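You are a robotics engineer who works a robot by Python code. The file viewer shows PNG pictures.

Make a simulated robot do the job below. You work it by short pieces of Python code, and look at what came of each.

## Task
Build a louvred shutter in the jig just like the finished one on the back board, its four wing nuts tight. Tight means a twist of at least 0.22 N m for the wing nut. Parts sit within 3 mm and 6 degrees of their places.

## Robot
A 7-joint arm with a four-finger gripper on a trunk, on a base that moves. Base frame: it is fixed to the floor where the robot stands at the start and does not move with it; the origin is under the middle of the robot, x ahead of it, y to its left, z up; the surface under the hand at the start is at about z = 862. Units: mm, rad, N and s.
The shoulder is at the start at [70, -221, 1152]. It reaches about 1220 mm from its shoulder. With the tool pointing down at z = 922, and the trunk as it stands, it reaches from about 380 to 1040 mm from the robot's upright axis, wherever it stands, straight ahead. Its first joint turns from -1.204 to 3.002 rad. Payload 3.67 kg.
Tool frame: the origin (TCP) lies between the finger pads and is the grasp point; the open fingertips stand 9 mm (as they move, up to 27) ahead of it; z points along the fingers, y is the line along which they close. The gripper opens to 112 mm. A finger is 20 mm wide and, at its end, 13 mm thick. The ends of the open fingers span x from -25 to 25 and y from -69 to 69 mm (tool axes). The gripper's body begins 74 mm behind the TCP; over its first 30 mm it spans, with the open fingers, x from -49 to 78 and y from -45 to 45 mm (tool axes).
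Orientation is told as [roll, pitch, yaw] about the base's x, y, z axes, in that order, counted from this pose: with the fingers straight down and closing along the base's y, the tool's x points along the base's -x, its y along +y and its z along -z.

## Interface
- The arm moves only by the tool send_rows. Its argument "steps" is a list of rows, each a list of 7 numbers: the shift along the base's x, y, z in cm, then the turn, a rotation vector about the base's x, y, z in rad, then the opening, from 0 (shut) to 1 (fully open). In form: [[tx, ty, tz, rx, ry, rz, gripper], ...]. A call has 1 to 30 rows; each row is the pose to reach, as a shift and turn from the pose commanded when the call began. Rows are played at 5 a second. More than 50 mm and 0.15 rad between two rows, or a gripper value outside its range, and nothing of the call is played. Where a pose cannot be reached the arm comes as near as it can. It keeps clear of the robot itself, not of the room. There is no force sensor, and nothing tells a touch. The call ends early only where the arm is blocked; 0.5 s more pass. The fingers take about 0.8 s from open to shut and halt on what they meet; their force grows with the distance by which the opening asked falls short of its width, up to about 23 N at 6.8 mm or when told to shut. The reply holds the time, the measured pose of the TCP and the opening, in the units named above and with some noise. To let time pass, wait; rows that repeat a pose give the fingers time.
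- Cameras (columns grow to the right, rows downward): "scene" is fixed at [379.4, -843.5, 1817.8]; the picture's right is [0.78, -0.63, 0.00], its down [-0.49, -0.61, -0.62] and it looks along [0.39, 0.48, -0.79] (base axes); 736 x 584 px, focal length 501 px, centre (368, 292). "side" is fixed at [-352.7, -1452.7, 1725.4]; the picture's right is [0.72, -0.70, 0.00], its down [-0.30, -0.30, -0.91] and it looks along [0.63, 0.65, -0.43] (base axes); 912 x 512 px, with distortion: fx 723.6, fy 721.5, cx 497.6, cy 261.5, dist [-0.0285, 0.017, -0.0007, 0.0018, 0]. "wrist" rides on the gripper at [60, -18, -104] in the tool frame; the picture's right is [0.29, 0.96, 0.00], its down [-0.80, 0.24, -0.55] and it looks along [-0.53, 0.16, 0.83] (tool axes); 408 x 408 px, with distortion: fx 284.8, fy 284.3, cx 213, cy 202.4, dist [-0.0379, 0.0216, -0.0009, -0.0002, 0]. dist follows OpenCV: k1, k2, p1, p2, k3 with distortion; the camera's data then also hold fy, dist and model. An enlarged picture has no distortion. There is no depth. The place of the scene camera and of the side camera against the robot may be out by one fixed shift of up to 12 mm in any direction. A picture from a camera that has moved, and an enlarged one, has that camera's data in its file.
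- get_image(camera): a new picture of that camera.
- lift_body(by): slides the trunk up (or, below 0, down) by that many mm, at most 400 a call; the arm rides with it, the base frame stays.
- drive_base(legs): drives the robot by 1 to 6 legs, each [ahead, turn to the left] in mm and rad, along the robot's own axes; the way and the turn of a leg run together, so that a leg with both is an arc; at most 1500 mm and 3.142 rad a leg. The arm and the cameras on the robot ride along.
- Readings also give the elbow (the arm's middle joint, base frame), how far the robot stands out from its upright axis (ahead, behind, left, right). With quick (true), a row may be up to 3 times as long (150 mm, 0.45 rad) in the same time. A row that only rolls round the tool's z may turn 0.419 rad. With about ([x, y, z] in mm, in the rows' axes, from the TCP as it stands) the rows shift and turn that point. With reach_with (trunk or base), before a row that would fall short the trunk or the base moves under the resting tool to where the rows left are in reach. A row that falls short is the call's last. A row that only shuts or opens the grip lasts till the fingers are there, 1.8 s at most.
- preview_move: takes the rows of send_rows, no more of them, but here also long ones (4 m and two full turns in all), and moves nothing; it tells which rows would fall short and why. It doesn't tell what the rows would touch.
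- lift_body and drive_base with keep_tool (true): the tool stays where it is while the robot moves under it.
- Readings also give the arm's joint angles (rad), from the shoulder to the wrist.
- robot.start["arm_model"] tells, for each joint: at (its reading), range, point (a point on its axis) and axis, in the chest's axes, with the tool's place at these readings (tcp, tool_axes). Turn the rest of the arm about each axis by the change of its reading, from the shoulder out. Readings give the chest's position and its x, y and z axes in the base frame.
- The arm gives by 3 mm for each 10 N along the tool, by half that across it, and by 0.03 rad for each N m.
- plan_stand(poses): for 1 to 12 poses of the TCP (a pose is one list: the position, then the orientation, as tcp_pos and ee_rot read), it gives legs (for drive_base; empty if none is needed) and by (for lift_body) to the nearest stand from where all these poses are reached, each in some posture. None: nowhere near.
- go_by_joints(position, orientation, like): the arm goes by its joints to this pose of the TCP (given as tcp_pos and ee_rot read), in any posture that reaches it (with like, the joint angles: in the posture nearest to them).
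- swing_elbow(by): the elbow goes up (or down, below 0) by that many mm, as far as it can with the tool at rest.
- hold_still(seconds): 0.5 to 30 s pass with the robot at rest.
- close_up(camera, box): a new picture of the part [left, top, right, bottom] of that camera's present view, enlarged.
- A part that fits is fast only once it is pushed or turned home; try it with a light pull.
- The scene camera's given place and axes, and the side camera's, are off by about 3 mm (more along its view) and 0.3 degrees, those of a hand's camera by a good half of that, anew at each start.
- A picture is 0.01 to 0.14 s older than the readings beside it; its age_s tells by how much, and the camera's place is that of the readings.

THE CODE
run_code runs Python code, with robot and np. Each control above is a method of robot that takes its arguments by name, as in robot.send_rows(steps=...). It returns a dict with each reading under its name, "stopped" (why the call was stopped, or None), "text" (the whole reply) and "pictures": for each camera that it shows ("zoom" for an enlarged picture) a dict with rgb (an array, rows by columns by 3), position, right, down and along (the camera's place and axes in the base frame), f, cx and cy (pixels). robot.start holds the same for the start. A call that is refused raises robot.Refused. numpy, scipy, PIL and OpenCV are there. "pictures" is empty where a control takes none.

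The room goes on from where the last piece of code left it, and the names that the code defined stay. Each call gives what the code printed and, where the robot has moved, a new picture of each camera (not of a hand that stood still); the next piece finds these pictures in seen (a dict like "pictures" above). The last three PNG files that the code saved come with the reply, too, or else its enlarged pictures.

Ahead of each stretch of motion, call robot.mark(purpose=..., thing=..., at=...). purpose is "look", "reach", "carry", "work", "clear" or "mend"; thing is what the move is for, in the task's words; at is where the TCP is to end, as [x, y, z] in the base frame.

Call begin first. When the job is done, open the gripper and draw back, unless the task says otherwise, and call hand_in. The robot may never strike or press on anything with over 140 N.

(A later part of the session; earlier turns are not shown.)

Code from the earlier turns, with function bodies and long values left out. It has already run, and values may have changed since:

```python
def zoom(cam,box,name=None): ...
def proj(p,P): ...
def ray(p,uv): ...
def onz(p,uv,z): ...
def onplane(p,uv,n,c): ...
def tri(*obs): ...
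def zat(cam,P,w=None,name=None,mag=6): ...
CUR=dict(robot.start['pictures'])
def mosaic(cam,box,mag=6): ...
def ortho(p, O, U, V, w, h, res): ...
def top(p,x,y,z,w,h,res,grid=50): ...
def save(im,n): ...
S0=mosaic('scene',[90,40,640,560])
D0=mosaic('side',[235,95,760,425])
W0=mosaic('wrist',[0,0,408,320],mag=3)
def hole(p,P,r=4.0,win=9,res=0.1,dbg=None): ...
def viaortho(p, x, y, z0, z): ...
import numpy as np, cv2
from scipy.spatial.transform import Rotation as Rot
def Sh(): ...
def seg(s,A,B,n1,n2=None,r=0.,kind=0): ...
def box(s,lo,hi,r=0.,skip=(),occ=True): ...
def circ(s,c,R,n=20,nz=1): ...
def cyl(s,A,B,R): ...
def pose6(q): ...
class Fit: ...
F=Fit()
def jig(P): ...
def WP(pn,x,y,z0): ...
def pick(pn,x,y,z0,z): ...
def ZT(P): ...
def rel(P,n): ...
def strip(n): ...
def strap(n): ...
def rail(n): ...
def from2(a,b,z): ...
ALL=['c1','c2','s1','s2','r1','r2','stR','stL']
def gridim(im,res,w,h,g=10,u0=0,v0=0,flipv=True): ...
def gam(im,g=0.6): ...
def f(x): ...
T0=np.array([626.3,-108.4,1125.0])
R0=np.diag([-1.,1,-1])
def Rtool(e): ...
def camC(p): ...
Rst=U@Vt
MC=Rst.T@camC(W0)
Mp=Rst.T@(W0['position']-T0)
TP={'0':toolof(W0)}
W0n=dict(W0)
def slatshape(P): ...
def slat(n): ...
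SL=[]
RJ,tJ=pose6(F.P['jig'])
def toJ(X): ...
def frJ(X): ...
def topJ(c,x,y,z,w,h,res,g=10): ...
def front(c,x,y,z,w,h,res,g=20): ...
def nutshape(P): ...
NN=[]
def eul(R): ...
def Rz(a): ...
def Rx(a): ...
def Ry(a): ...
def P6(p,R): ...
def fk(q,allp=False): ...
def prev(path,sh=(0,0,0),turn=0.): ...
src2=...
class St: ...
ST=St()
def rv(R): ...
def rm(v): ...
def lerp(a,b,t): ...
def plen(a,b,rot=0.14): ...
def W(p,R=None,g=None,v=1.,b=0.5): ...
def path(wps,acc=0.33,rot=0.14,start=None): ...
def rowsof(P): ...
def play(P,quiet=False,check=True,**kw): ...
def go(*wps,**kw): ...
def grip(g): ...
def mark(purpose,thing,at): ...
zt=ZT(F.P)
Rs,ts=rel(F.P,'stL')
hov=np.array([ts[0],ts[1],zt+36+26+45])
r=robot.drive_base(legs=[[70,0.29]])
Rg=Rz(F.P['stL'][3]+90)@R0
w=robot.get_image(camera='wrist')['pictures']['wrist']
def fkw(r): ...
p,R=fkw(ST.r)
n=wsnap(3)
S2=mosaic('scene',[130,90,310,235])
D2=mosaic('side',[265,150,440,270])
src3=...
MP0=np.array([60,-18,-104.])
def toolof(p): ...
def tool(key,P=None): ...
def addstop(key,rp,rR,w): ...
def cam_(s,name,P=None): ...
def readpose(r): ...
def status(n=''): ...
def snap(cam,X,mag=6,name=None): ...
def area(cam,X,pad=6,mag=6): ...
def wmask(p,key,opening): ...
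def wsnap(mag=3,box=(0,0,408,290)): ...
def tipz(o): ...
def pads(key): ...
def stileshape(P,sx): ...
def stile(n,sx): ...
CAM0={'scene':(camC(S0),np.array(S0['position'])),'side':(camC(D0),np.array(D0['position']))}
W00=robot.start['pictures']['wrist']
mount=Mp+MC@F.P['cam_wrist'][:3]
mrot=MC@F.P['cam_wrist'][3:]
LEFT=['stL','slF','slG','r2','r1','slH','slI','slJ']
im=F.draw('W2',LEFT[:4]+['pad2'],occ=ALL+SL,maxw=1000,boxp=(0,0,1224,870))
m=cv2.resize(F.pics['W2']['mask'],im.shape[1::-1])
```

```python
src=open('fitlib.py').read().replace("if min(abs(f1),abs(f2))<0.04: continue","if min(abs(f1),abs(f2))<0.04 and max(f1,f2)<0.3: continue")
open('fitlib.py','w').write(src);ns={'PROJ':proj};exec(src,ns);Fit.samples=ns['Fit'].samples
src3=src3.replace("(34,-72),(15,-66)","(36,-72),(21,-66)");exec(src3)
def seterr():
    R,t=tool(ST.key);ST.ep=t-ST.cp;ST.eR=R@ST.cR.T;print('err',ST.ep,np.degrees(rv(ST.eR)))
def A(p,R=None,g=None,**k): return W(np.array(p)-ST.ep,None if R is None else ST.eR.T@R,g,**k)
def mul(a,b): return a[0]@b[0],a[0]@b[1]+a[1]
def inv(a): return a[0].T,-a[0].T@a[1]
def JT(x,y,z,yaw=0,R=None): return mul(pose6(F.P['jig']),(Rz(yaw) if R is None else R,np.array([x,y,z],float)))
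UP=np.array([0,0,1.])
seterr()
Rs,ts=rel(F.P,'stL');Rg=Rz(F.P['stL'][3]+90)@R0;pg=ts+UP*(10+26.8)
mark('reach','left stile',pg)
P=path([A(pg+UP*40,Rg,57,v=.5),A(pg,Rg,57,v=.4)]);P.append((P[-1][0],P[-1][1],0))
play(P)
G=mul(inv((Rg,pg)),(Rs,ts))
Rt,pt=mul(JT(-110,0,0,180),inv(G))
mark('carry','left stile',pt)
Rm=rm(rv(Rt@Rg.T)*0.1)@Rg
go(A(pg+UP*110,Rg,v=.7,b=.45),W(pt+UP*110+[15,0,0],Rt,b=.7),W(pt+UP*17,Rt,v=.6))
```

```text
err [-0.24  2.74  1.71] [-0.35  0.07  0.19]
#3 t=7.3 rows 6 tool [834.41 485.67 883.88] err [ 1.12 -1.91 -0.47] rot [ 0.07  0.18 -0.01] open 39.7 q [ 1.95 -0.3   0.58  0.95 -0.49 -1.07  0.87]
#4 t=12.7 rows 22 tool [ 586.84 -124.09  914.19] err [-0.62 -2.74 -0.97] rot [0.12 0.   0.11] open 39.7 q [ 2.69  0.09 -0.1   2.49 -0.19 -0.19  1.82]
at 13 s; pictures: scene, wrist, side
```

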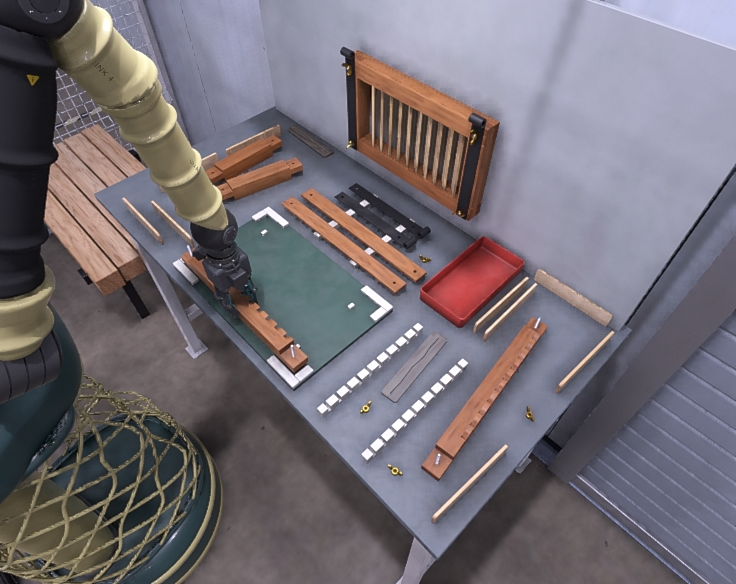

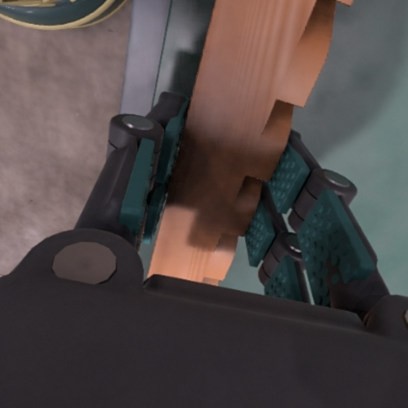

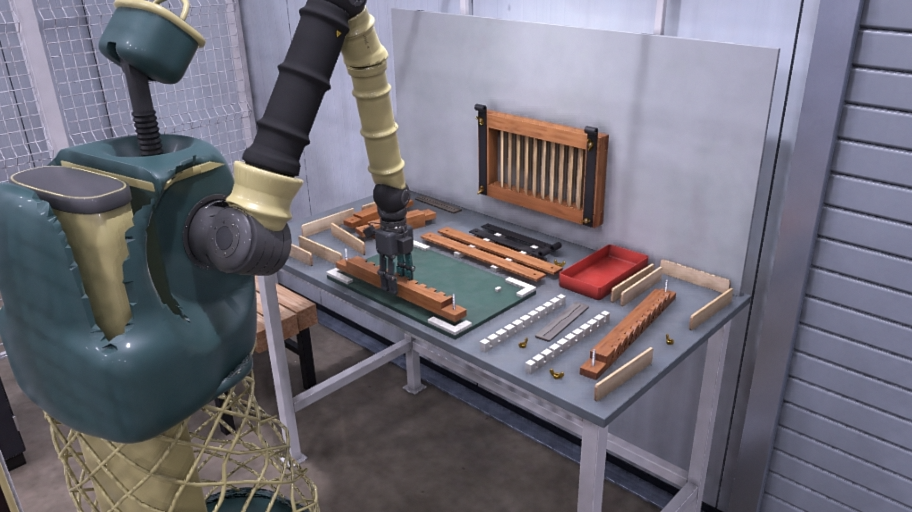

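```python
def aspose(T,table=True):
    R,t=T;e=Rot.from_matrix(R).as_euler('xyz',degrees=True);return np.array([t[0],t[1],t[2]-(ZT(F.P) if table else 0),e[2],e[0],e[1]])
def inJ(T):
    R,t=mul(inv(pose6(F.P['jig'])),T);e=Rot.from_matrix(R).as_euler('xyz',degrees=True);return np.concatenate([t,[e[2],e[0],e[1]]])
OLD={n:F.P[n].copy() for n in ALL+SL+NN}
for L in ST.log: print(L['n'],'read',L['rp'],'cam',L['wp']-L['rp'],'fk',L['fk'][0]-L['rp'],'cmd',L['cp']-L['rp'],np.degrees(rv(L['rR']@L['cR'].T)),np.degrees(rv(L['wR']@L['cR'].T)))
print(ST.r['text'])
JC=[frJ([x,y,z]) for x in(-150,150) for y in(-240,240) for z in(0,75)]
near=[frJ([x,y,z]) for x in(-150,-70) for y in(-240,240) for z in(0,75)]
sn=area('scene',near,pad=2);dn=area('side',near,pad=2);wn=wsnap(3)
F.P['stN']=aspose(mul(tool(ST.key),G));F.objs['stN']=stile('stN',-1)
F.solve([(sn,'stN'),(dn,'stN')],['stN'],wins=(4,3,2,1,.6))
print('in jig',inJ(rel(F.P,'stN')))
F.solve([(wn,'stN'),(wn,'jig')],['T4'],wins=(3,2,1,.6),step=2,occ=['stN'])
seterr()
save(F.draw(sn,['stN'],maxw=900),'t1.png');save(F.draw(dn,['stN'],maxw=900),'t2.png');save(F.draw(wn,['stN','jig'],occ=['stN'],maxw=800,boxp=(0,0,1224,870)),'t3.png')
```

```text
3 read [833.9 486.  884.8] cam [ 1.46 -0.94 -2.62] fk [ 0.18  0.37 -1.06] cmd [-0.61  1.58 -0.45] [ 0.15  0.21 -0.  ] [-0.01  0.15 -0.01]
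4 read [ 586.3 -124.3  914.5] cam [ 1.55  0.61 -0.9 ] fk [-0.37  0.74  0.66] cmd [1.16 2.95 0.65] [0.11 0.07 0.16] [ 0.12 -0.06  0.05]
time_s: 12.7
tcp_pos: [586.3, -124.3, 914.5]
ee_rot: [-0.001, 0.002, -1.482]
opening: 39.7
joint angles: [2.686, 0.094, -0.105, 2.487, -0.192, -0.194, 1.824]
elbow: [463.2, -164.7, 1598.7]
joints allow a turn about the tool's z of: [2.269, -5.934]
trunk travel left (down, up): [-600.0, 240.0]
robot x, y, heading: [71.2, 5.3, 0.286]
stands out: [511.0, 280.0, 300.0, 340.0]
chest position: [68.6, 9.4, 1152.0]
chest axes: [[0.9594, 0.2821, -0.0002], [-0.2821, 0.9594, 0.0004], [0.0003, -0.0003, 1.0]]
stN [ 587.93 -121.68   31.21 -174.91   -0.     -0.48] +- [0.06 0.09 0.07 0.01 0.02 0.11]
S4_10/stN n266 0.09; D4_11/stN n295 0.14
in jig [-109.56   -0.37   19.12 -179.84   -0.     -0.48]
T4 [ 1.37  1.57  0.43  0.    0.01 -0.02] +- [0.14 0.26 0.31 0.07 0.07 0.06]
W4/stN n40 0.05; W4/jig n3 0.21
err [ 0.75 -1.17 -0.54] [0.12 0.01 0.09]
at 13 s; pictures: t1.png, t2.png, t3.png
```

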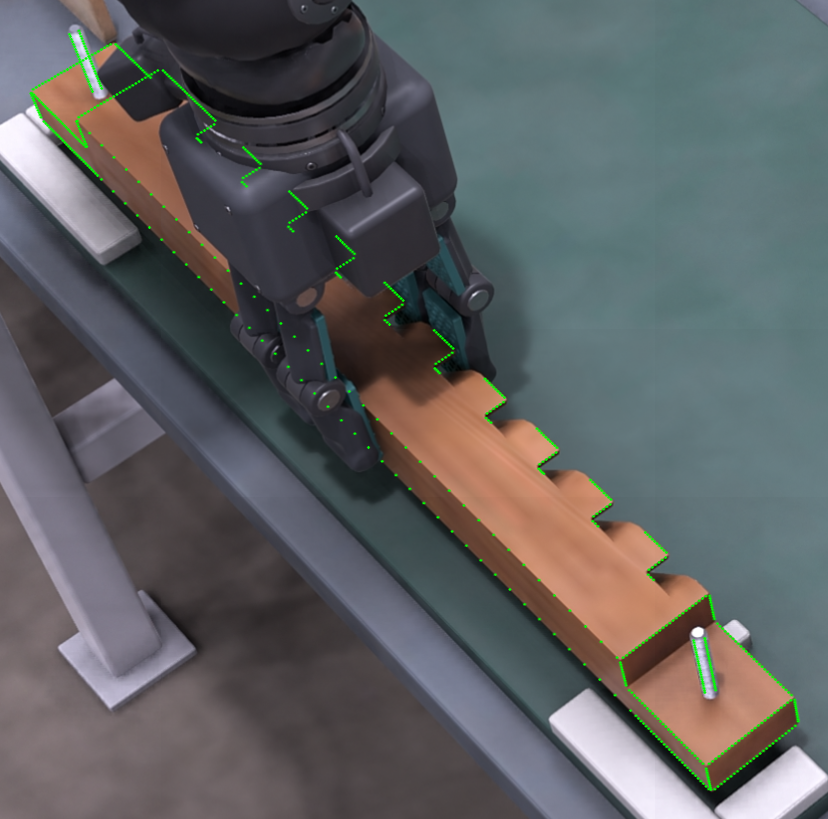

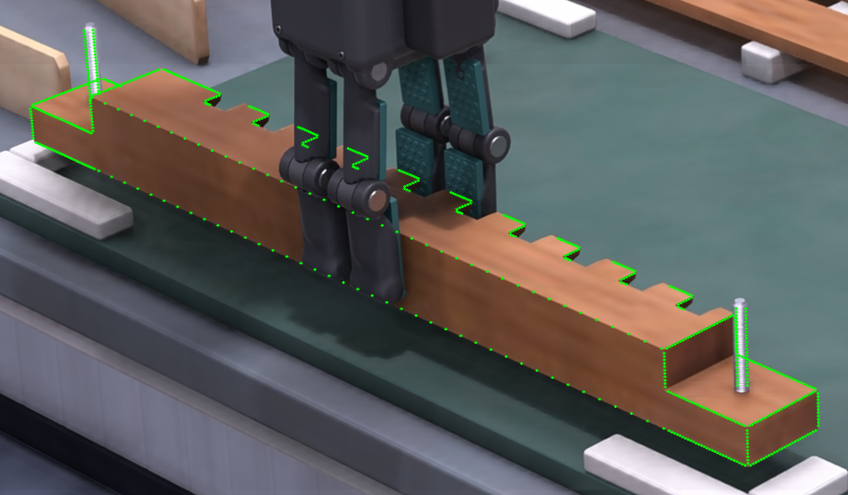

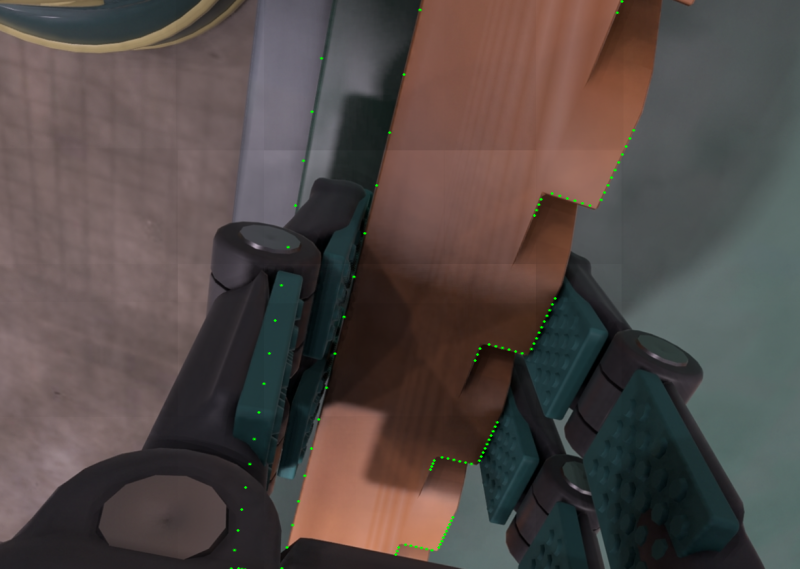

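```python
def fixto(Tnow,Ttar):
    R,t=mul(mul(Ttar,inv(Tnow)),tool(ST.key)); R0_,t0=tool(ST.key)
    return ST.cp+(t-t0),R@R0_.T@ST.cR
pc,Rc=fixto(rel(F.P,'stN'),JT(-110,0,0,180))
go(W(pc+UP*13,Rc,v=.2),W(pc-UP*0.5,Rc,v=.15))
assert abs((ST.p-ST.cp)[2])<3
Rs,ts=rel(F.P,'stR');Rg=Rz(F.P['stR'][3]+90)@R0;pg=ts+UP*(10+26.8)
mark('clear','left stile',ST.cp+UP*70)
play(grip(57),quiet=True)
mark('reach','right stile',pg)
ST.ep=np.array([0.7,-1.4,-0.5]);ST.eR=np.eye(3)
go(W(ST.cp+UP*115,b=.5),A(pg+UP*115,Rg,b=.7),A(pg+UP*45,Rg,v=.6))
```

```text
#5 t=13.7 rows 3 tool [ 585.75 -119.93  900.85] err [-0.96  1.11  5.32] rot [-0.4  -0.    0.27] open 39.7 q [ 2.65  0.08 -0.1   2.49 -0.18 -0.15  1.83]
Traceback (most recent call last):
  File "code32", line 7, in <module>
    assert abs((ST.p-ST.cp)[2])<3
           ^^^^^^^^^^^^^^^^^^^^^^
AssertionError
at 14 s; pictures: scene, wrist, side
```

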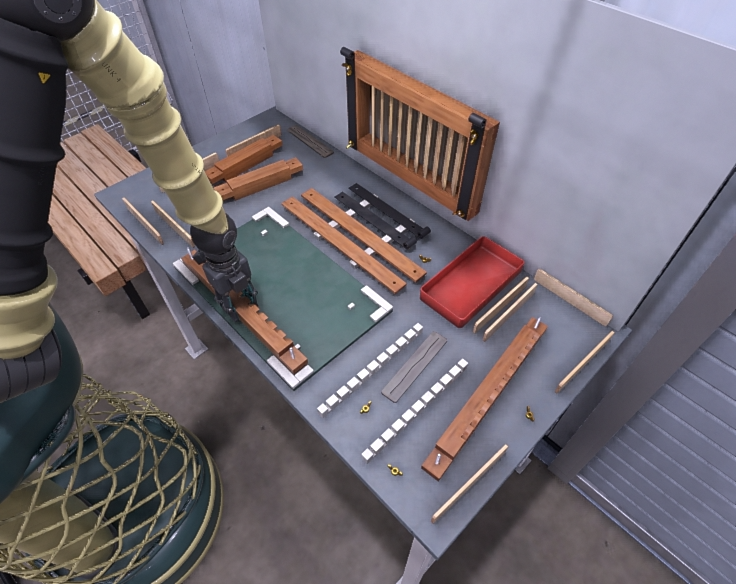

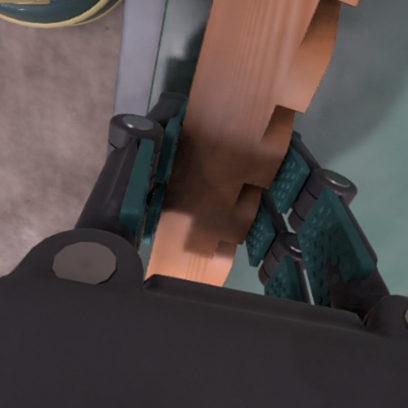

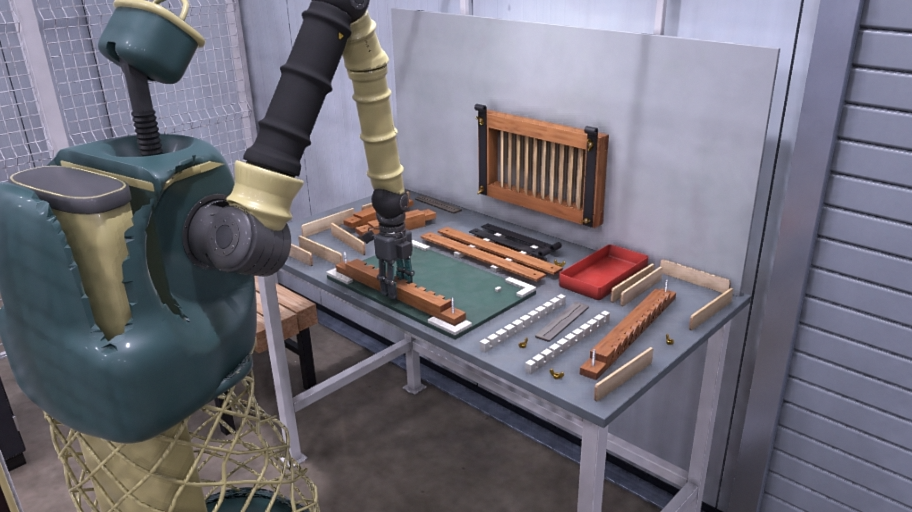

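```python
print(ST.r['text'])
sn=area('scene',near,pad=2);dn=area('side',near,pad=2);wn=wsnap(3)
F.P['stN'][2]-=10
F.solve([(sn,'stN'),(dn,'stN')],['stN'],wins=(6,4,3,2,1,.6))
print('in jig',inJ(rel(F.P,'stN')))
F.solve([(wn,'stN'),(wn,'jig')],['T5'],wins=(3,2,1,.6),step=2,occ=['stN'])
seterr()
save(F.draw(sn,['stN'],maxw=900),'t1.png');save(F.draw(dn,['stN'],maxw=1100),'t2.png')
```

```text
time_s: 13.7
tcp_pos: [584.8, -119.6, 901.3]
ee_rot: [0.007, -0.008, -1.482]
opening: 39.7
joint angles: [2.646, 0.077, -0.099, 2.487, -0.182, -0.148, 1.826]
elbow: [480.3, -148.1, 1592.0]
joints allow a turn about the tool's z of: [2.443, -5.934]
trunk travel left (down, up): [-600.0, 240.0]
robot x, y, heading: [71.1, 5.3, 0.286]
stands out: [509.0, 280.0, 300.0, 329.0]
chest position: [69.0, 9.2, 1152.5]
chest axes: [[0.9594, 0.282, 0.0003], [-0.282, 0.9594, 0.0], [-0.0002, -0.0001, 1.0]]
stN [ 587.68 -119.3    21.93 -174.93   -0.15    1.66] +- [0.06 0.09 0.07 0.01 0.02 0.1 ]
S5_14/stN n264 0.09; D5_15/stN n289 0.10
in jig [-109.6     2.02    9.84 -179.86   -0.15    1.66]
T5 [ 1.64  0.61 -0.01  0.01  0.   -0.01] +- [0.14 0.21 0.32 0.07 0.07 0.06]
W5/stN n31 0.06; W5/jig n3 0.01
err [0.67 1.72 5.31] [-0.4  -0.    0.26]
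at 14 s; pictures: t1.png, t2.png
```

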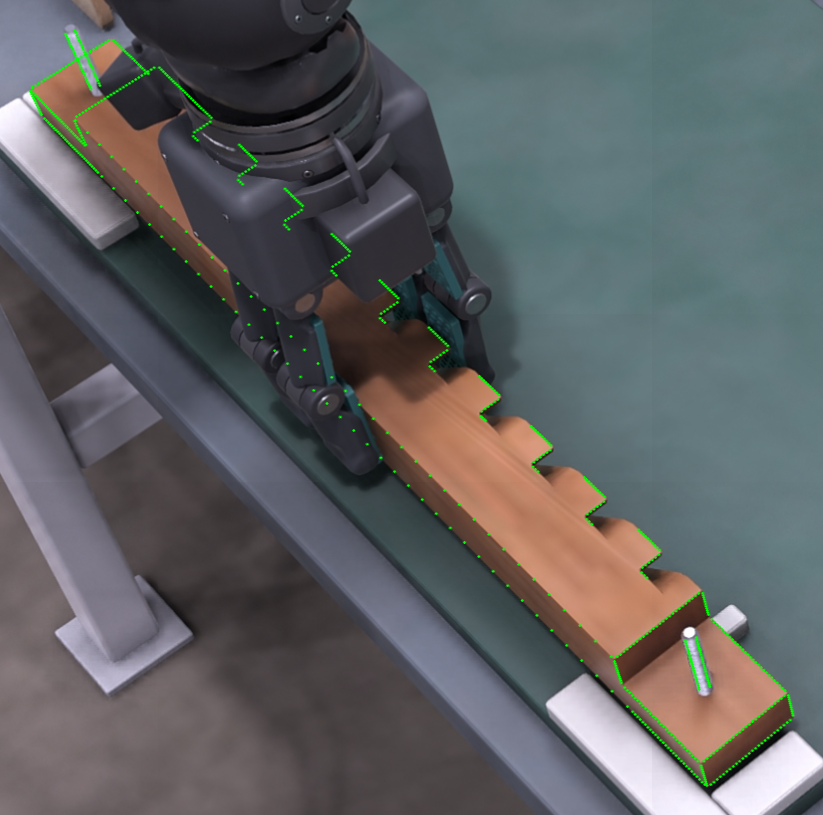

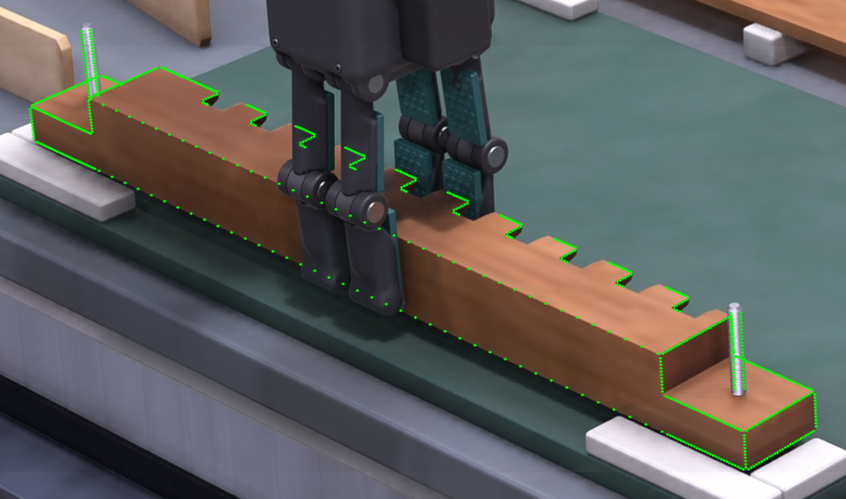

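```python
mark('mend','left stile',ST.p+UP*7)
go(W(ST.cp+UP*13.5,v=.15))
ep=ST.p-ST.cp
r=robot.lift_body(by=110,keep_tool=True);print(r['text']);readpose(r);status()
def fitheld(n,pts,wins=(4,3,2,1,.6),show=False,extra_occ=()):
    sn=area('scene',pts,pad=2);dn=area('side',pts,pad=2)
    F.solve([(sn,n),(dn,n)],[n],wins=wins,occ=extra_occ)
    print(n,'in jig',inJ(rel(F.P,n)))
    if show: save(F.draw(sn,[n],maxw=800),'t1.png');save(F.draw(dn,[n],maxw=900),'t2.png')
    return sn,dn
G=mul(inv(tool('5')),rel(F.P,'stN'));F.P['stN']=aspose(mul(tool(ST.key),G))
fitheld('stN',near)
wn=wsnap(3);F.solve([(wn,'stN'),(wn,'jig')],['T'+ST.key],wins=(3,2,1,.6),step=2,occ=['stN']);seterr()
```

```text
#6 t=14.8 rows 3 tool [ 587.05 -120.72  909.22] err [0.34 0.32 0.18] rot [-0.23  0.1   0.15] open 39.7 q [ 2.67  0.08 -0.1   2.49 -0.18 -0.17  1.82]
time_s: 17.0
tcp_pos: [586.5, -120.8, 909.7]
ee_rot: [0.006, -0.004, -1.484]
opening: 39.7
joint angles: [2.386, 0.073, -0.096, 2.443, -0.127, 0.066, 1.778]
elbow: [579.1, -113.8, 1615.3]
trunk travel left (down, up): [-710.0, 130.0]
robot x, y, heading: [71.2, 5.3, 0.286]
stands out: [541.0, 280.0, 300.0, 327.0]
chest position: [70.1, 9.2, 1261.6]
chest axes: [[0.9594, 0.2821, -0.0002], [-0.2821, 0.9594, 0.0005], [0.0003, -0.0004, 1.0]]
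#7 t=17.0 rows  tool [ 587.26 -120.91  909.05] err [0.55 0.13 0.01] rot [-0.23  0.1   0.22] open 39.7 q [ 2.39  0.07 -0.1   2.44 -0.13  0.07  1.78]
stN [ 588.61 -119.36   30.74 -174.95   -0.31    1.53] +- [0.06 0.09 0.07 0.01 0.02 0.11]
S7_18/stN n262 0.10; D7_19/stN n290 0.12
stN in jig [-108.68    1.88   18.65 -179.88   -0.31    1.53]
T7 [ 1.2   1.27  0.29 -0.    0.   -0.  ] +- [0.13 0.22 0.32 0.07 0.07 0.06]
W7/stN n33 0.06; W7/jig n4 0.03
err [1.75 1.4  0.3 ] [-0.23  0.1   0.21]
at 17 s; pictures: scene, wrist, side, 260_zoom.png, 261_zoom.png, 262_zoom.png
```

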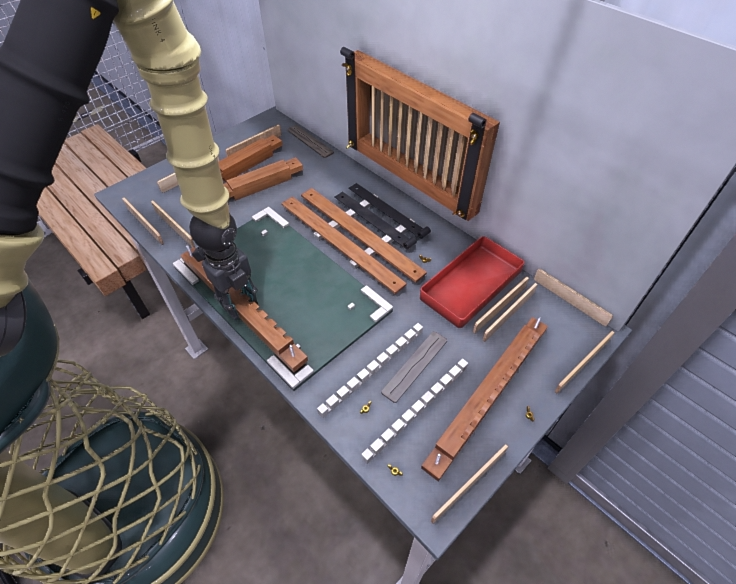

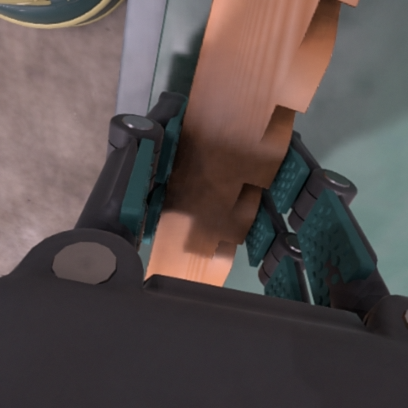

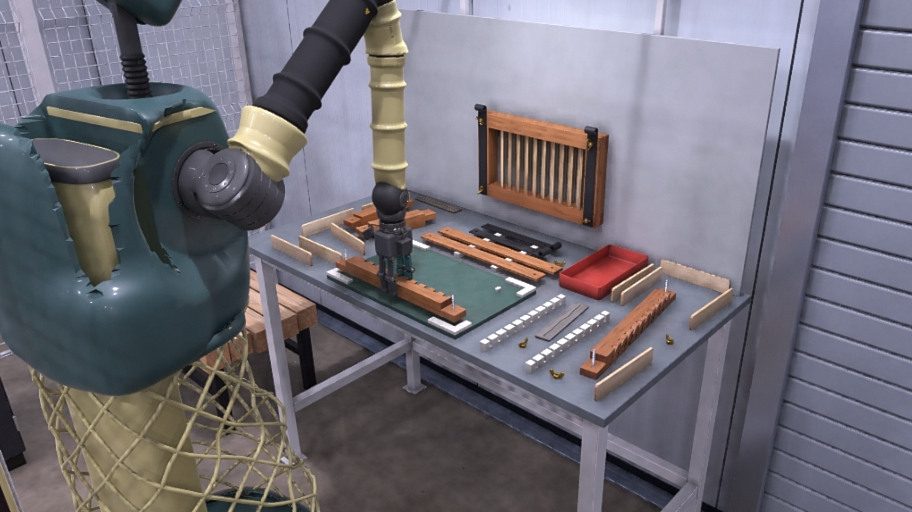

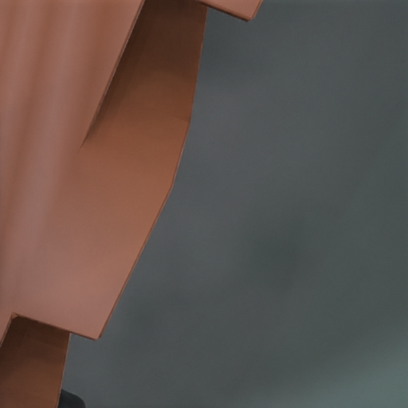

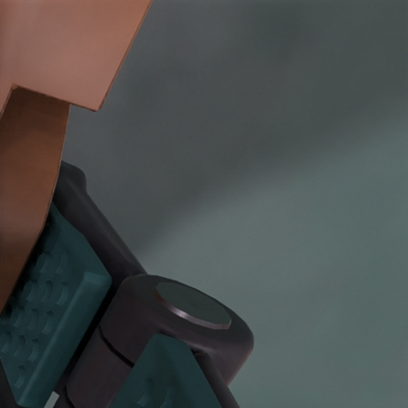

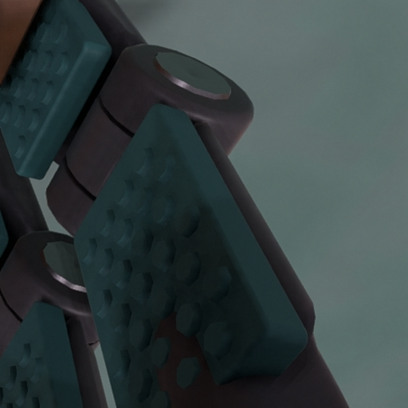

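```python
def tiny(): save(np.zeros((8,8,3)),'t1.png')
pc,Rc=fixto(rel(F.P,'stN'),JT(-110,0,0,R=Rz(180)@Ry(1.0)))
p0=ST.p.copy();c0=ST.cp.copy();G=mul(inv(tool(ST.key)),rel(F.P,'stN'))
go(W(pc+UP*15,Rc,v=.06),W(pc+UP*12,Rc,v=.05))
F.P['stN']=aspose(mul(tool(ST.key),G));fitheld('stN',near);tiny()
print(ST.r['joint angles'],ST.r['elbow'])
```

```text
#8 t=18.0 rows 3 tool [ 585.72 -122.81  902.75] err [-0.09  0.04  0.37] rot [-0.21 -0.09 -0.06] open 39.7 q [ 2.37  0.07 -0.1   2.44 -0.12  0.07  1.78]
stN [ 587.01 -121.81   24.83 -175.47    0.06    1.16] +- [0.06 0.09 0.07 0.01 0.02 0.11]
S8_22/stN n264 0.12; D8_23/stN n286 0.13
stN in jig [-110.5    -0.41   12.74  179.6     0.06    1.16]
[2.37, 0.07, -0.098, 2.44, -0.12, 0.072, 1.78] [581.8, -114.0, 1606.0]
at 18 s; pictures: scene, wrist, side, t1.png
```

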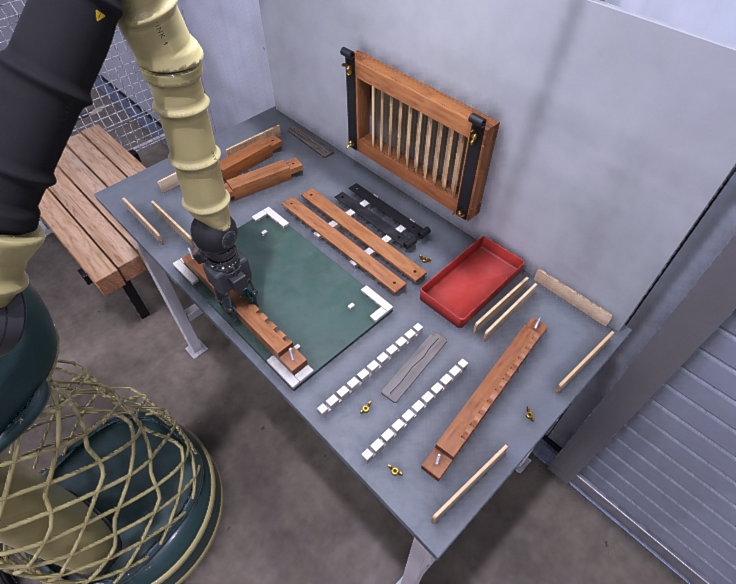

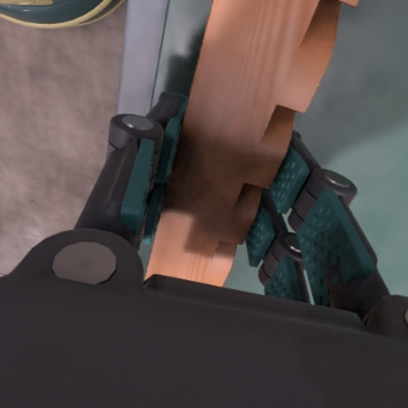

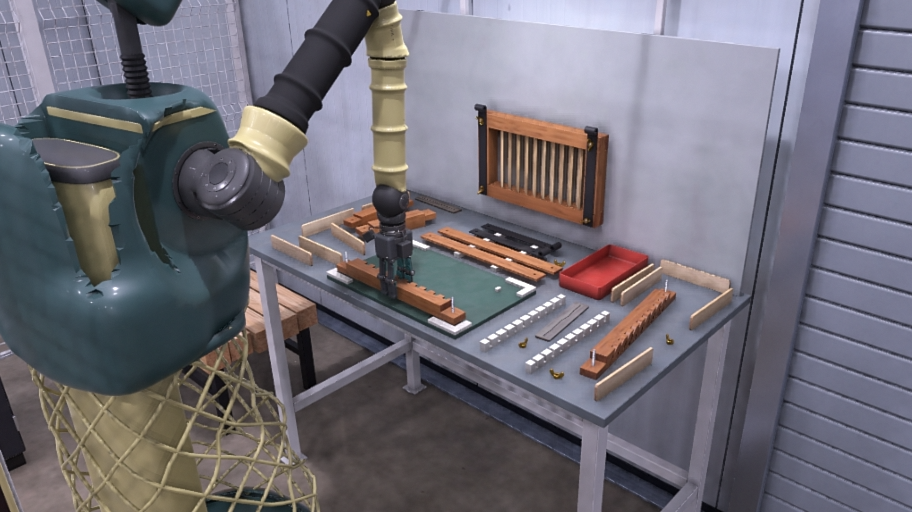

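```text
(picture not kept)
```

```python
pc,Rc=fixto(rel(F.P,'stN'),JT(-110,0,0,R=Rz(180)@Ry(1.1)))
G=mul(inv(tool(ST.key)),rel(F.P,'stN'))
go(W(pc+UP*11.5,Rc,v=.03),W(pc+UP*7.5,Rc,v=.04))
F.P['stN']=aspose(mul(tool(ST.key),G));fitheld('stN',near);tiny()
print(ST.r['joint angles'],ST.r['elbow'])
```

```text
#9 t=19.1 rows 4 tool [ 586.01 -121.87  898.01] err [-0.3   0.55  0.86] rot [ 0.51  0.31 -0.04] open 39.7 q [ 2.36  0.09 -0.09  2.43 -0.13  0.07  1.77]
stN [ 586.88 -119.99   19.74 -175.02   -0.95    0.8 ] +- [0.06 0.09 0.07 0.01 0.02 0.11]
S9_24/stN n263 0.08; D9_25/stN n273 0.10
stN in jig [-110.46    1.4     7.65 -179.95   -0.95    0.8 ]
[2.36, 0.087, -0.094, 2.433, -0.129, 0.072, 1.77] [589.6, -122.3, 1599.9]
at 19 s; pictures: scene, wrist, side, t1.png
```

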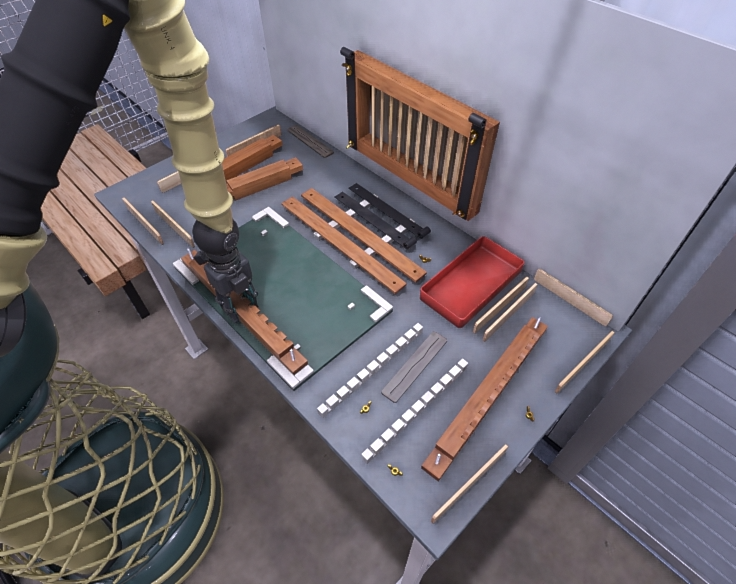

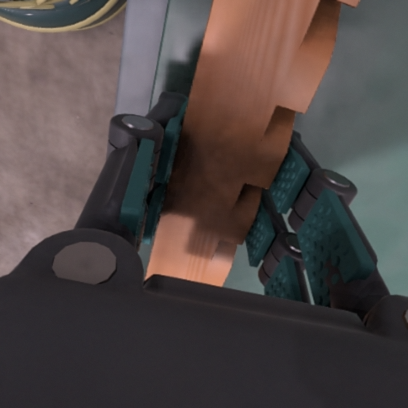

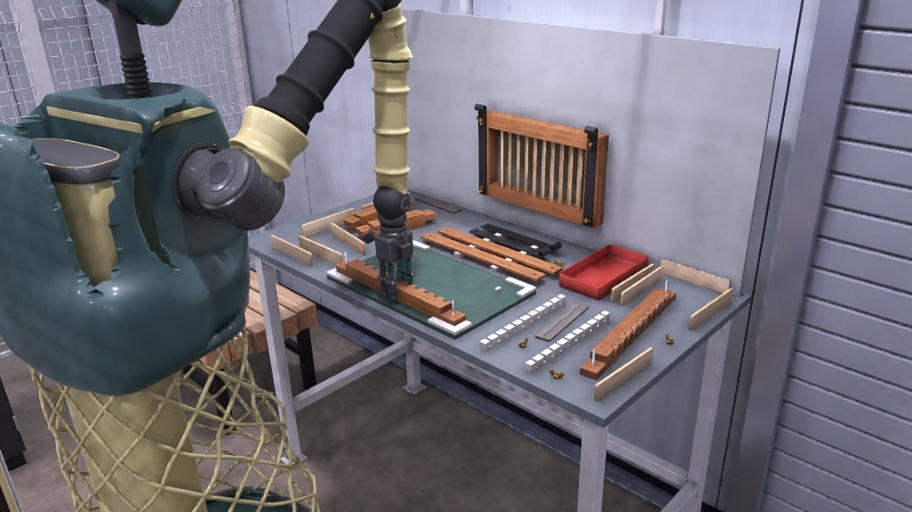

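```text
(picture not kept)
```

```python
d=RJ@np.array([0.3,-2.0,0]);c=ST.cp.copy()
G=mul(inv(tool(ST.key)),rel(F.P,'stN'))
go(W(c+d,v=.03,b=.1),W(c+d-UP*4,v=.04),W(c+d*0.8-UP*7.8,v=.06))
F.P['stN']=aspose(mul(tool(ST.key),G));fitheld('stN',near);tiny()
print(ST.r['joint angles'],ST.r['elbow'])
```

```text
#10 t=20.6 rows 6 tool [ 587.51 -122.89  891.51] err [0.82 1.11 2.16] rot [-0.18  0.33 -0.26] open 39.7 q [ 2.33  0.07 -0.1   2.42 -0.25  0.09  1.9 ]
stN [ 587.98 -121.68   12.87 -175.12    0.04    0.75] +- [0.07 0.1  0.07 0.01 0.02 0.11]
S10_26/stN n253 0.10; D10_27/stN n254 0.12
stN in jig [-109.52   -0.37    0.78  179.95    0.04    0.75]
[2.334, 0.068, -0.101, 2.424, -0.248, 0.086, 1.901] [594.4, -106.8, 1594.9]
at 21 s; pictures: scene, wrist, side, t1.png
```

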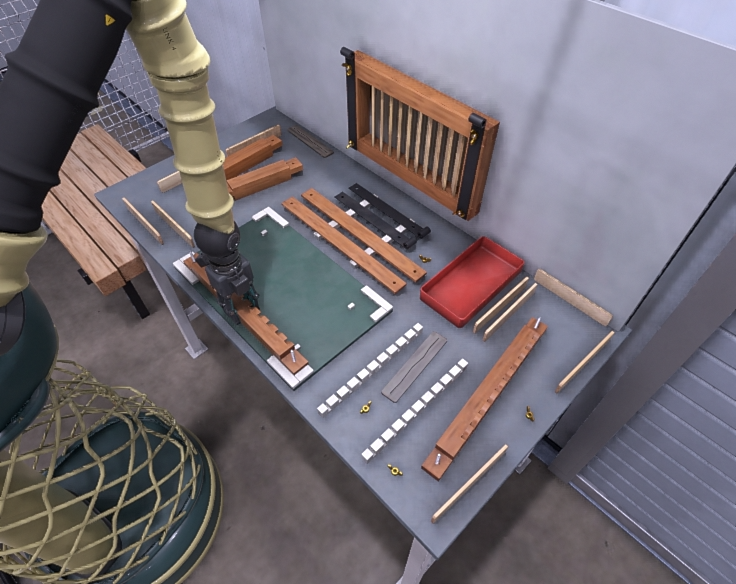

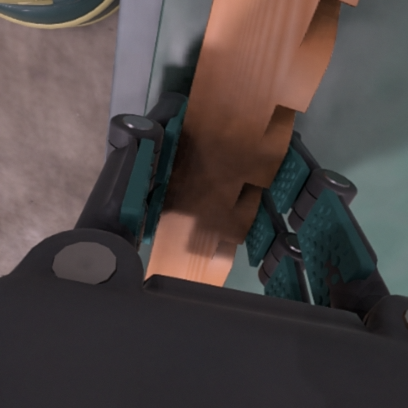

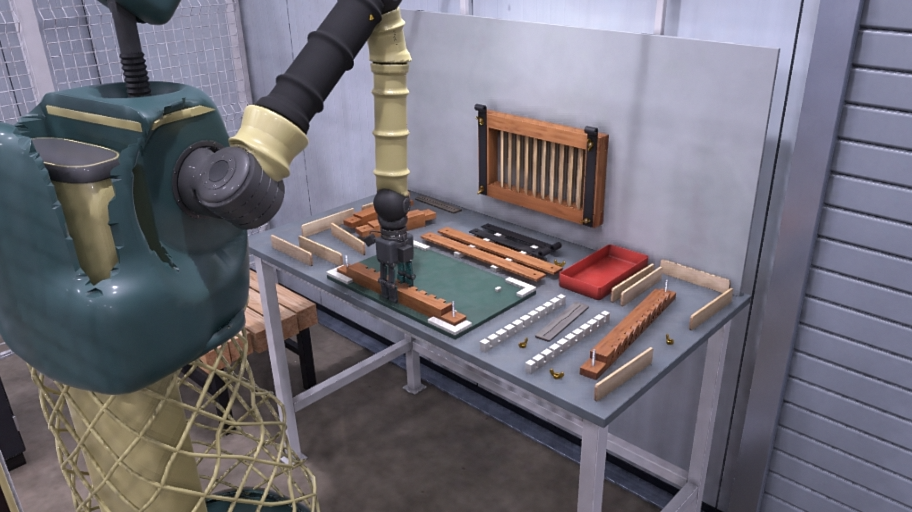

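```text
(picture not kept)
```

```python
Rs,ts=rel(F.P,'stR');Rg=Rz(F.P['stR'][3]+90)@R0;pg=ts+UP*(10+26.8)
mark('clear','left stile',ST.cp+UP*60)
play(grip(57),quiet=True)
mark('reach','right stile',pg)
go(W(ST.cp+UP*120,b=.5),W(pg+UP*115,Rg,b=.7),W(pg+UP*42,Rg,v=.5))
def locate(objs,occ=None,show=None,wins=(3,2,1,.6),mag=3):
    wn=wsnap(mag);occ=occ or objs
    F.solve([(wn,o) for o in objs],['T'+ST.key],wins=wins,step=2,occ=occ);seterr()
    if show: save(F.draw(wn,objs,occ=occ,maxw=show,boxp=(0,0,408*mag,290*mag)),'t1.png')
    else: tiny()
    return wn
locate(['stR','n3','slB','slE'],show=700)
fitheld('stN',near,wins=(1.5,1,.6))
print(ST.r['joint angles'],ST.r['elbow'])
```

```text
#12 t=25.6 rows 19 tool [ 884.97 -628.11  927.56] err [-1.06 -2.9  -0.5 ] rot [ 0.14 -0.23 -0.08] open 57.0 q [ 2.6   1.09 -0.19  1.46 -0.98 -0.92 -0.14]
T12 [-0.89  0.54  0.2  -0.01 -0.01  0.  ] +- [0.14 0.1  0.22 0.06 0.07 0.05]
W12/stR n93 0.16; W12/n3 n40 0.19; W12/slE n7 0.62
err [-1.95 -2.36 -0.29] [ 0.13 -0.24 -0.08]
stN [ 587.77 -121.91   12.17 -175.1     0.04    0.13] +- [0.11 0.15 0.1  0.03 0.02 0.12]
S12_30/stN n140 0.11; D12_31/stN n275 0.09
stN in jig [-109.75   -0.58    0.07  179.98    0.04    0.13]
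[2.599, 1.094, -0.187, 1.456, -0.984, -0.918, -0.136] [476.1, -586.9, 1442.8]
at 26 s; pictures: scene, wrist, side, t1.png
```

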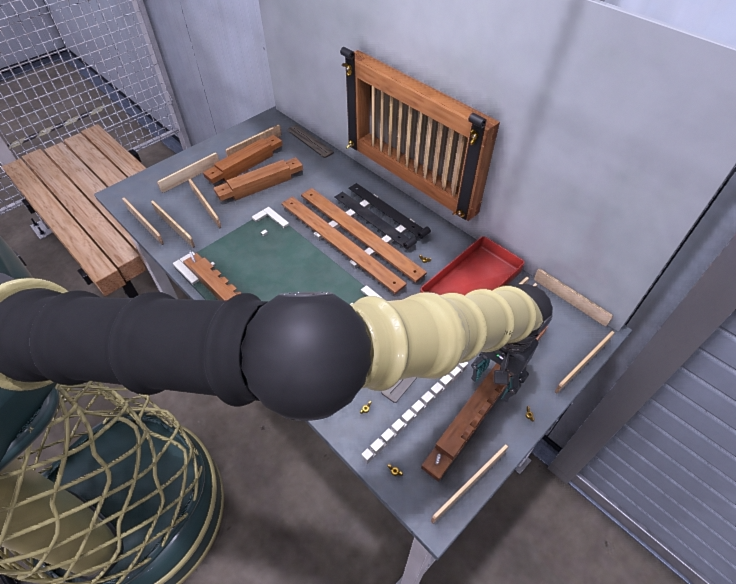

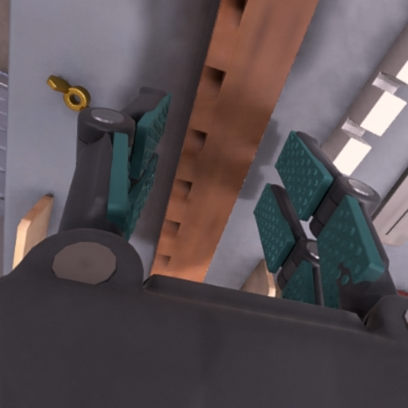

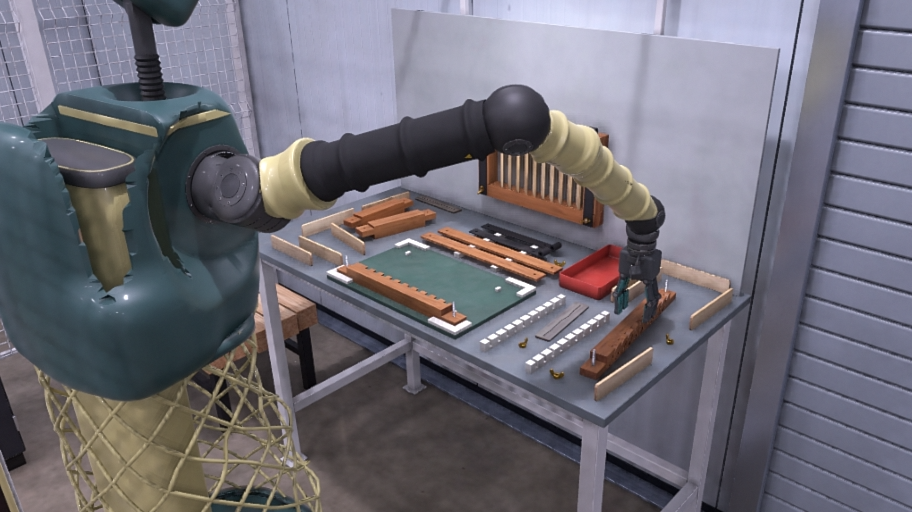

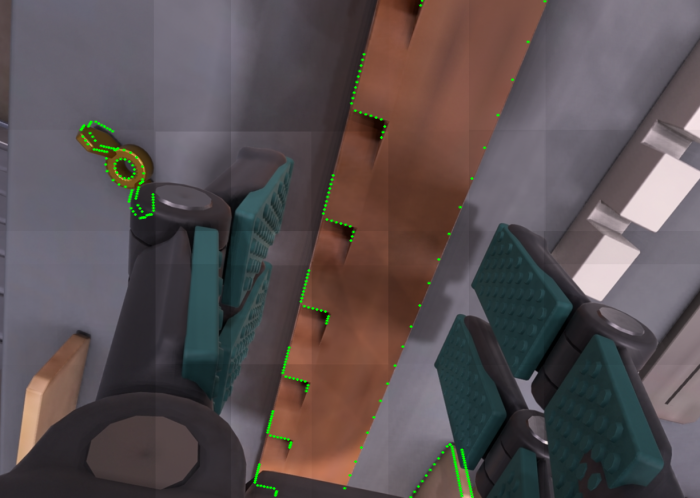

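```python
CH=dict(p=np.array([69.6,9.3,1152.0]),R=Rz(np.degrees(np.arctan2(0.2821,0.9594))))
def fkc(q,dz=110):
    p,R=fk(q);return CH['p']+UP*dz+CH['R']@p,CH['R']@R
for L in ST.log:
    p,R=fkc(L['q'],110 if L['n']>6 else 0)
    print(L['n'],L['t'],'fk-cmd',p-L['cp'],'read-fk',L['rp']-p,'cam-fk',L['wp']-p,'rot fk',np.degrees(rv(R@L['cR'].T)),'read-fk',np.degrees(rv(L['rR']@R.T)),np.round(L['q'],3).tolist())
print(ST.r['text'])
tiny()
```

```text
3 7.3 fk-cmd [ 0.28 -1.81  0.03] read-fk [0.33 0.23 0.42] cam-fk [ 1.79 -0.72 -2.19] rot fk [-0.    0.23  0.02] read-fk [ 0.16 -0.03 -0.02] [1.951, -0.304, 0.583, 0.951, -0.489, -1.072, 0.873]
4 12.7 fk-cmd [-0.47 -2.38  0.2 ] read-fk [-0.69 -0.57 -0.86] cam-fk [ 0.86  0.04 -1.75] rot fk [ 0.05 -0.06 -0.02] read-fk [0.06 0.13 0.18] [2.686, 0.094, -0.105, 2.487, -0.192, -0.194, 1.824]
5 13.7 fk-cmd [0.57 0.53 5.11] read-fk [-2.48  0.91  0.66] cam-fk [ 0.23 -0.04 -0.62] rot fk [-0.34 -0.06  0.22] read-fk [-0.13  0.1   0.1 ] [2.646, 0.077, -0.099, 2.487, -0.182, -0.148, 1.826]
6 14.8 fk-cmd [-0.03  0.57  1.34] read-fk [-0.37 -0.13 -0.47] cam-fk [ 1.78 -0.48 -2.43] rot fk [-0.21  0.03  0.14] read-fk [-0.03  0.09 -0.05] [2.672, 0.08, -0.099, 2.489, -0.176, -0.173, 1.82]
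7 17.0 fk-cmd [0.67 0.16 2.73] read-fk [-0.88  0.08 -2.06] cam-fk [ 1.3  -0.24 -3.93] rot fk [-0.26  0.1   0.15] read-fk [0.02 0.02 0.06] [2.386, 0.073, -0.096, 2.443, -0.127, 0.066, 1.778]
8 18.0 fk-cmd [-0.21  0.03  3.3 ] read-fk [-0.1   0.42 -2.78] cam-fk [ 0.54 -0.74 -3.2 ] rot fk [-0.25 -0.08 -0.19] read-fk [0.06 0.02 0.18] [2.37, 0.07, -0.098, 2.44, -0.12, 0.072, 1.78]
9 19.1 fk-cmd [-0.18  1.19  4.02] read-fk [-0.23 -0.36 -2.57] cam-fk [ 0.08 -1.14 -4.25] rot fk [ 0.46  0.25 -0.01] read-fk [ 0.05  0.09 -0.04] [2.36, 0.087, -0.094, 2.433, -0.129, 0.072, 1.77]
10 20.6 fk-cmd [-0.07  1.    2.36] read-fk [0.18 0.6  0.5 ] cam-fk [ 2.21 -0.8  -1.48] rot fk [-0.12  0.33 -0.22] read-fk [-0.06  0.06 -0.07] [2.334, 0.068, -0.101, 2.424, -0.248, 0.086, 1.901]
11 21.2 fk-cmd [-0.44  0.18  1.53] read-fk [ 0.45 -0.48  0.62] cam-fk [ 2.37 -1.46  0.03] rot fk [ 0.02  0.15 -0.05] read-fk [-0.06 -0.09  0.16] [2.332, 0.07, -0.103, 2.426, -0.25, 0.094, 1.897]
12 25.6 fk-cmd [-10.56  22.94  22.79] read-fk [  9.24 -25.03 -23.25] cam-fk [ 10.   -27.35 -23.36] rot fk [-1.48 -0.67 -0.01] read-fk [ 1.69  0.48 -0.08] [2.599, 1.094, -0.187, 1.456, -0.984, -0.918, -0.136]
time_s: 25.6
tcp_pos: [884.7, -627.3, 927.6]
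ee_rot: [0.003, -0.004, 0.205]
opening: 57.0
joint angles: [2.599, 1.094, -0.187, 1.456, -0.984, -0.918, -0.136]
elbow: [476.1, -586.9, 1442.8]
joints allow a turn about the tool's z of: [4.363, -2.793]
trunk travel left (down, up): [-710.0, 130.0]
robot x, y, heading: [71.2, 5.2, 0.286]
stands out: [662.0, 280.0, 300.0, 896.0]
chest position: [80.9, -25.4, 1262.4]
chest axes: [[0.9594, 0.282, -0.0001], [-0.2819, 0.959, 0.0292], [0.0084, -0.028, 0.9996]]
at 26 s; pictures: t1.png
```

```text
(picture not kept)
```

```python
def fkerr():
    p,R=fkw(ST.r);print('   fk err',p-ST.cp,np.degrees(rv(R@ST.cR.T)),'elbow',ST.r['elbow'],'chest',ST.r['chest position'])
fkerr()
ST.ep=ST.ep*0.3;ST.eR=np.eye(3)
mark('reach','right stile',pg)
go(A(pg+UP*12,Rg,57,v=.35),A(pg,Rg,57,v=.15));fkerr()
play(grip(0));fkerr()
G=mul(inv(tool(ST.key)),(Rs,ts));G[1][1]=0
Rt,pt=mul(JT(110,0,0,180),inv(G))
mark('carry','right stile',pt)
go(W(ST.cp+UP*125,v=.7,b=.45),W(pt+UP*110,Rt,b=.7),W(pt+UP*28,Rt,v=.6),W(pt+UP*14,Rt,v=.1));fkerr()
far=[frJ([x,y,z]) for x in(150,70) for y in(-240,240) for z in(0,75)]
F.P['stF']=aspose(mul(tool(ST.key),G));F.objs['stF']=stile('stF',1)
fitheld('stF',far,show=True)
```

```text
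fk err [-2.03 -2.79 -0.52] [ 0.13 -0.19 -0.02] elbow [476.1, -586.9, 1442.8] chest [80.9, -25.4, 1262.4]
#13 t=27.6 rows 5 tool [ 886.27 -624.41  887.98] err [-0.33  0.09  1.83] rot [ 0.04 -0.01  0.04] open 57.0 q [ 2.45  1.12 -0.1   1.4  -0.97 -0.88 -0.17]
   fk err [-0.24 -0.05  1.16] [ 0.   -0.12  0.08] elbow [492.6, -583.9, 1407.6] chest [75.9, -11.7, 1260.7]
#14 t=28.4 rows 1 tool [ 886.26 -624.22  887.87] err [-0.35  0.28  1.72] rot [ 0.07  0.02 -0.05] open 40.1 q [ 2.45  1.12 -0.1   1.4  -0.97 -0.88 -0.17]
   fk err [-0.49  0.99  0.92] [ 0.08 -0.06  0.04] elbow [492.6, -583.9, 1407.6] chest [76.0, -12.1, 1260.7]
#15 t=33.6 rows 21 tool [ 808.55 -102.16  914.74] err [1.92 0.74 0.78] rot [-0.11 -0.06  0.16] open 40.1 q [ 2.3   0.19 -0.04  1.94 -0.27 -0.36  1.85]
   fk err [0.25 0.4  0.9 ] [-0.06  0.04  0.24] elbow [614.5, -165.3, 1575.2] chest [70.0, 9.2, 1261.3]
stF [ 808.74  -99.66   28.29 -174.74    0.08    0.14] +- [0.07 0.09 0.07 0.02 0.02 0.1 ]
S15_32/stF n289 0.07; D15_33/stF n305 0.08
stF in jig [ 112.33    2.61   16.2  -179.66    0.08    0.14]
at 34 s; pictures: scene, wrist, side, t1.png, t2.png
```

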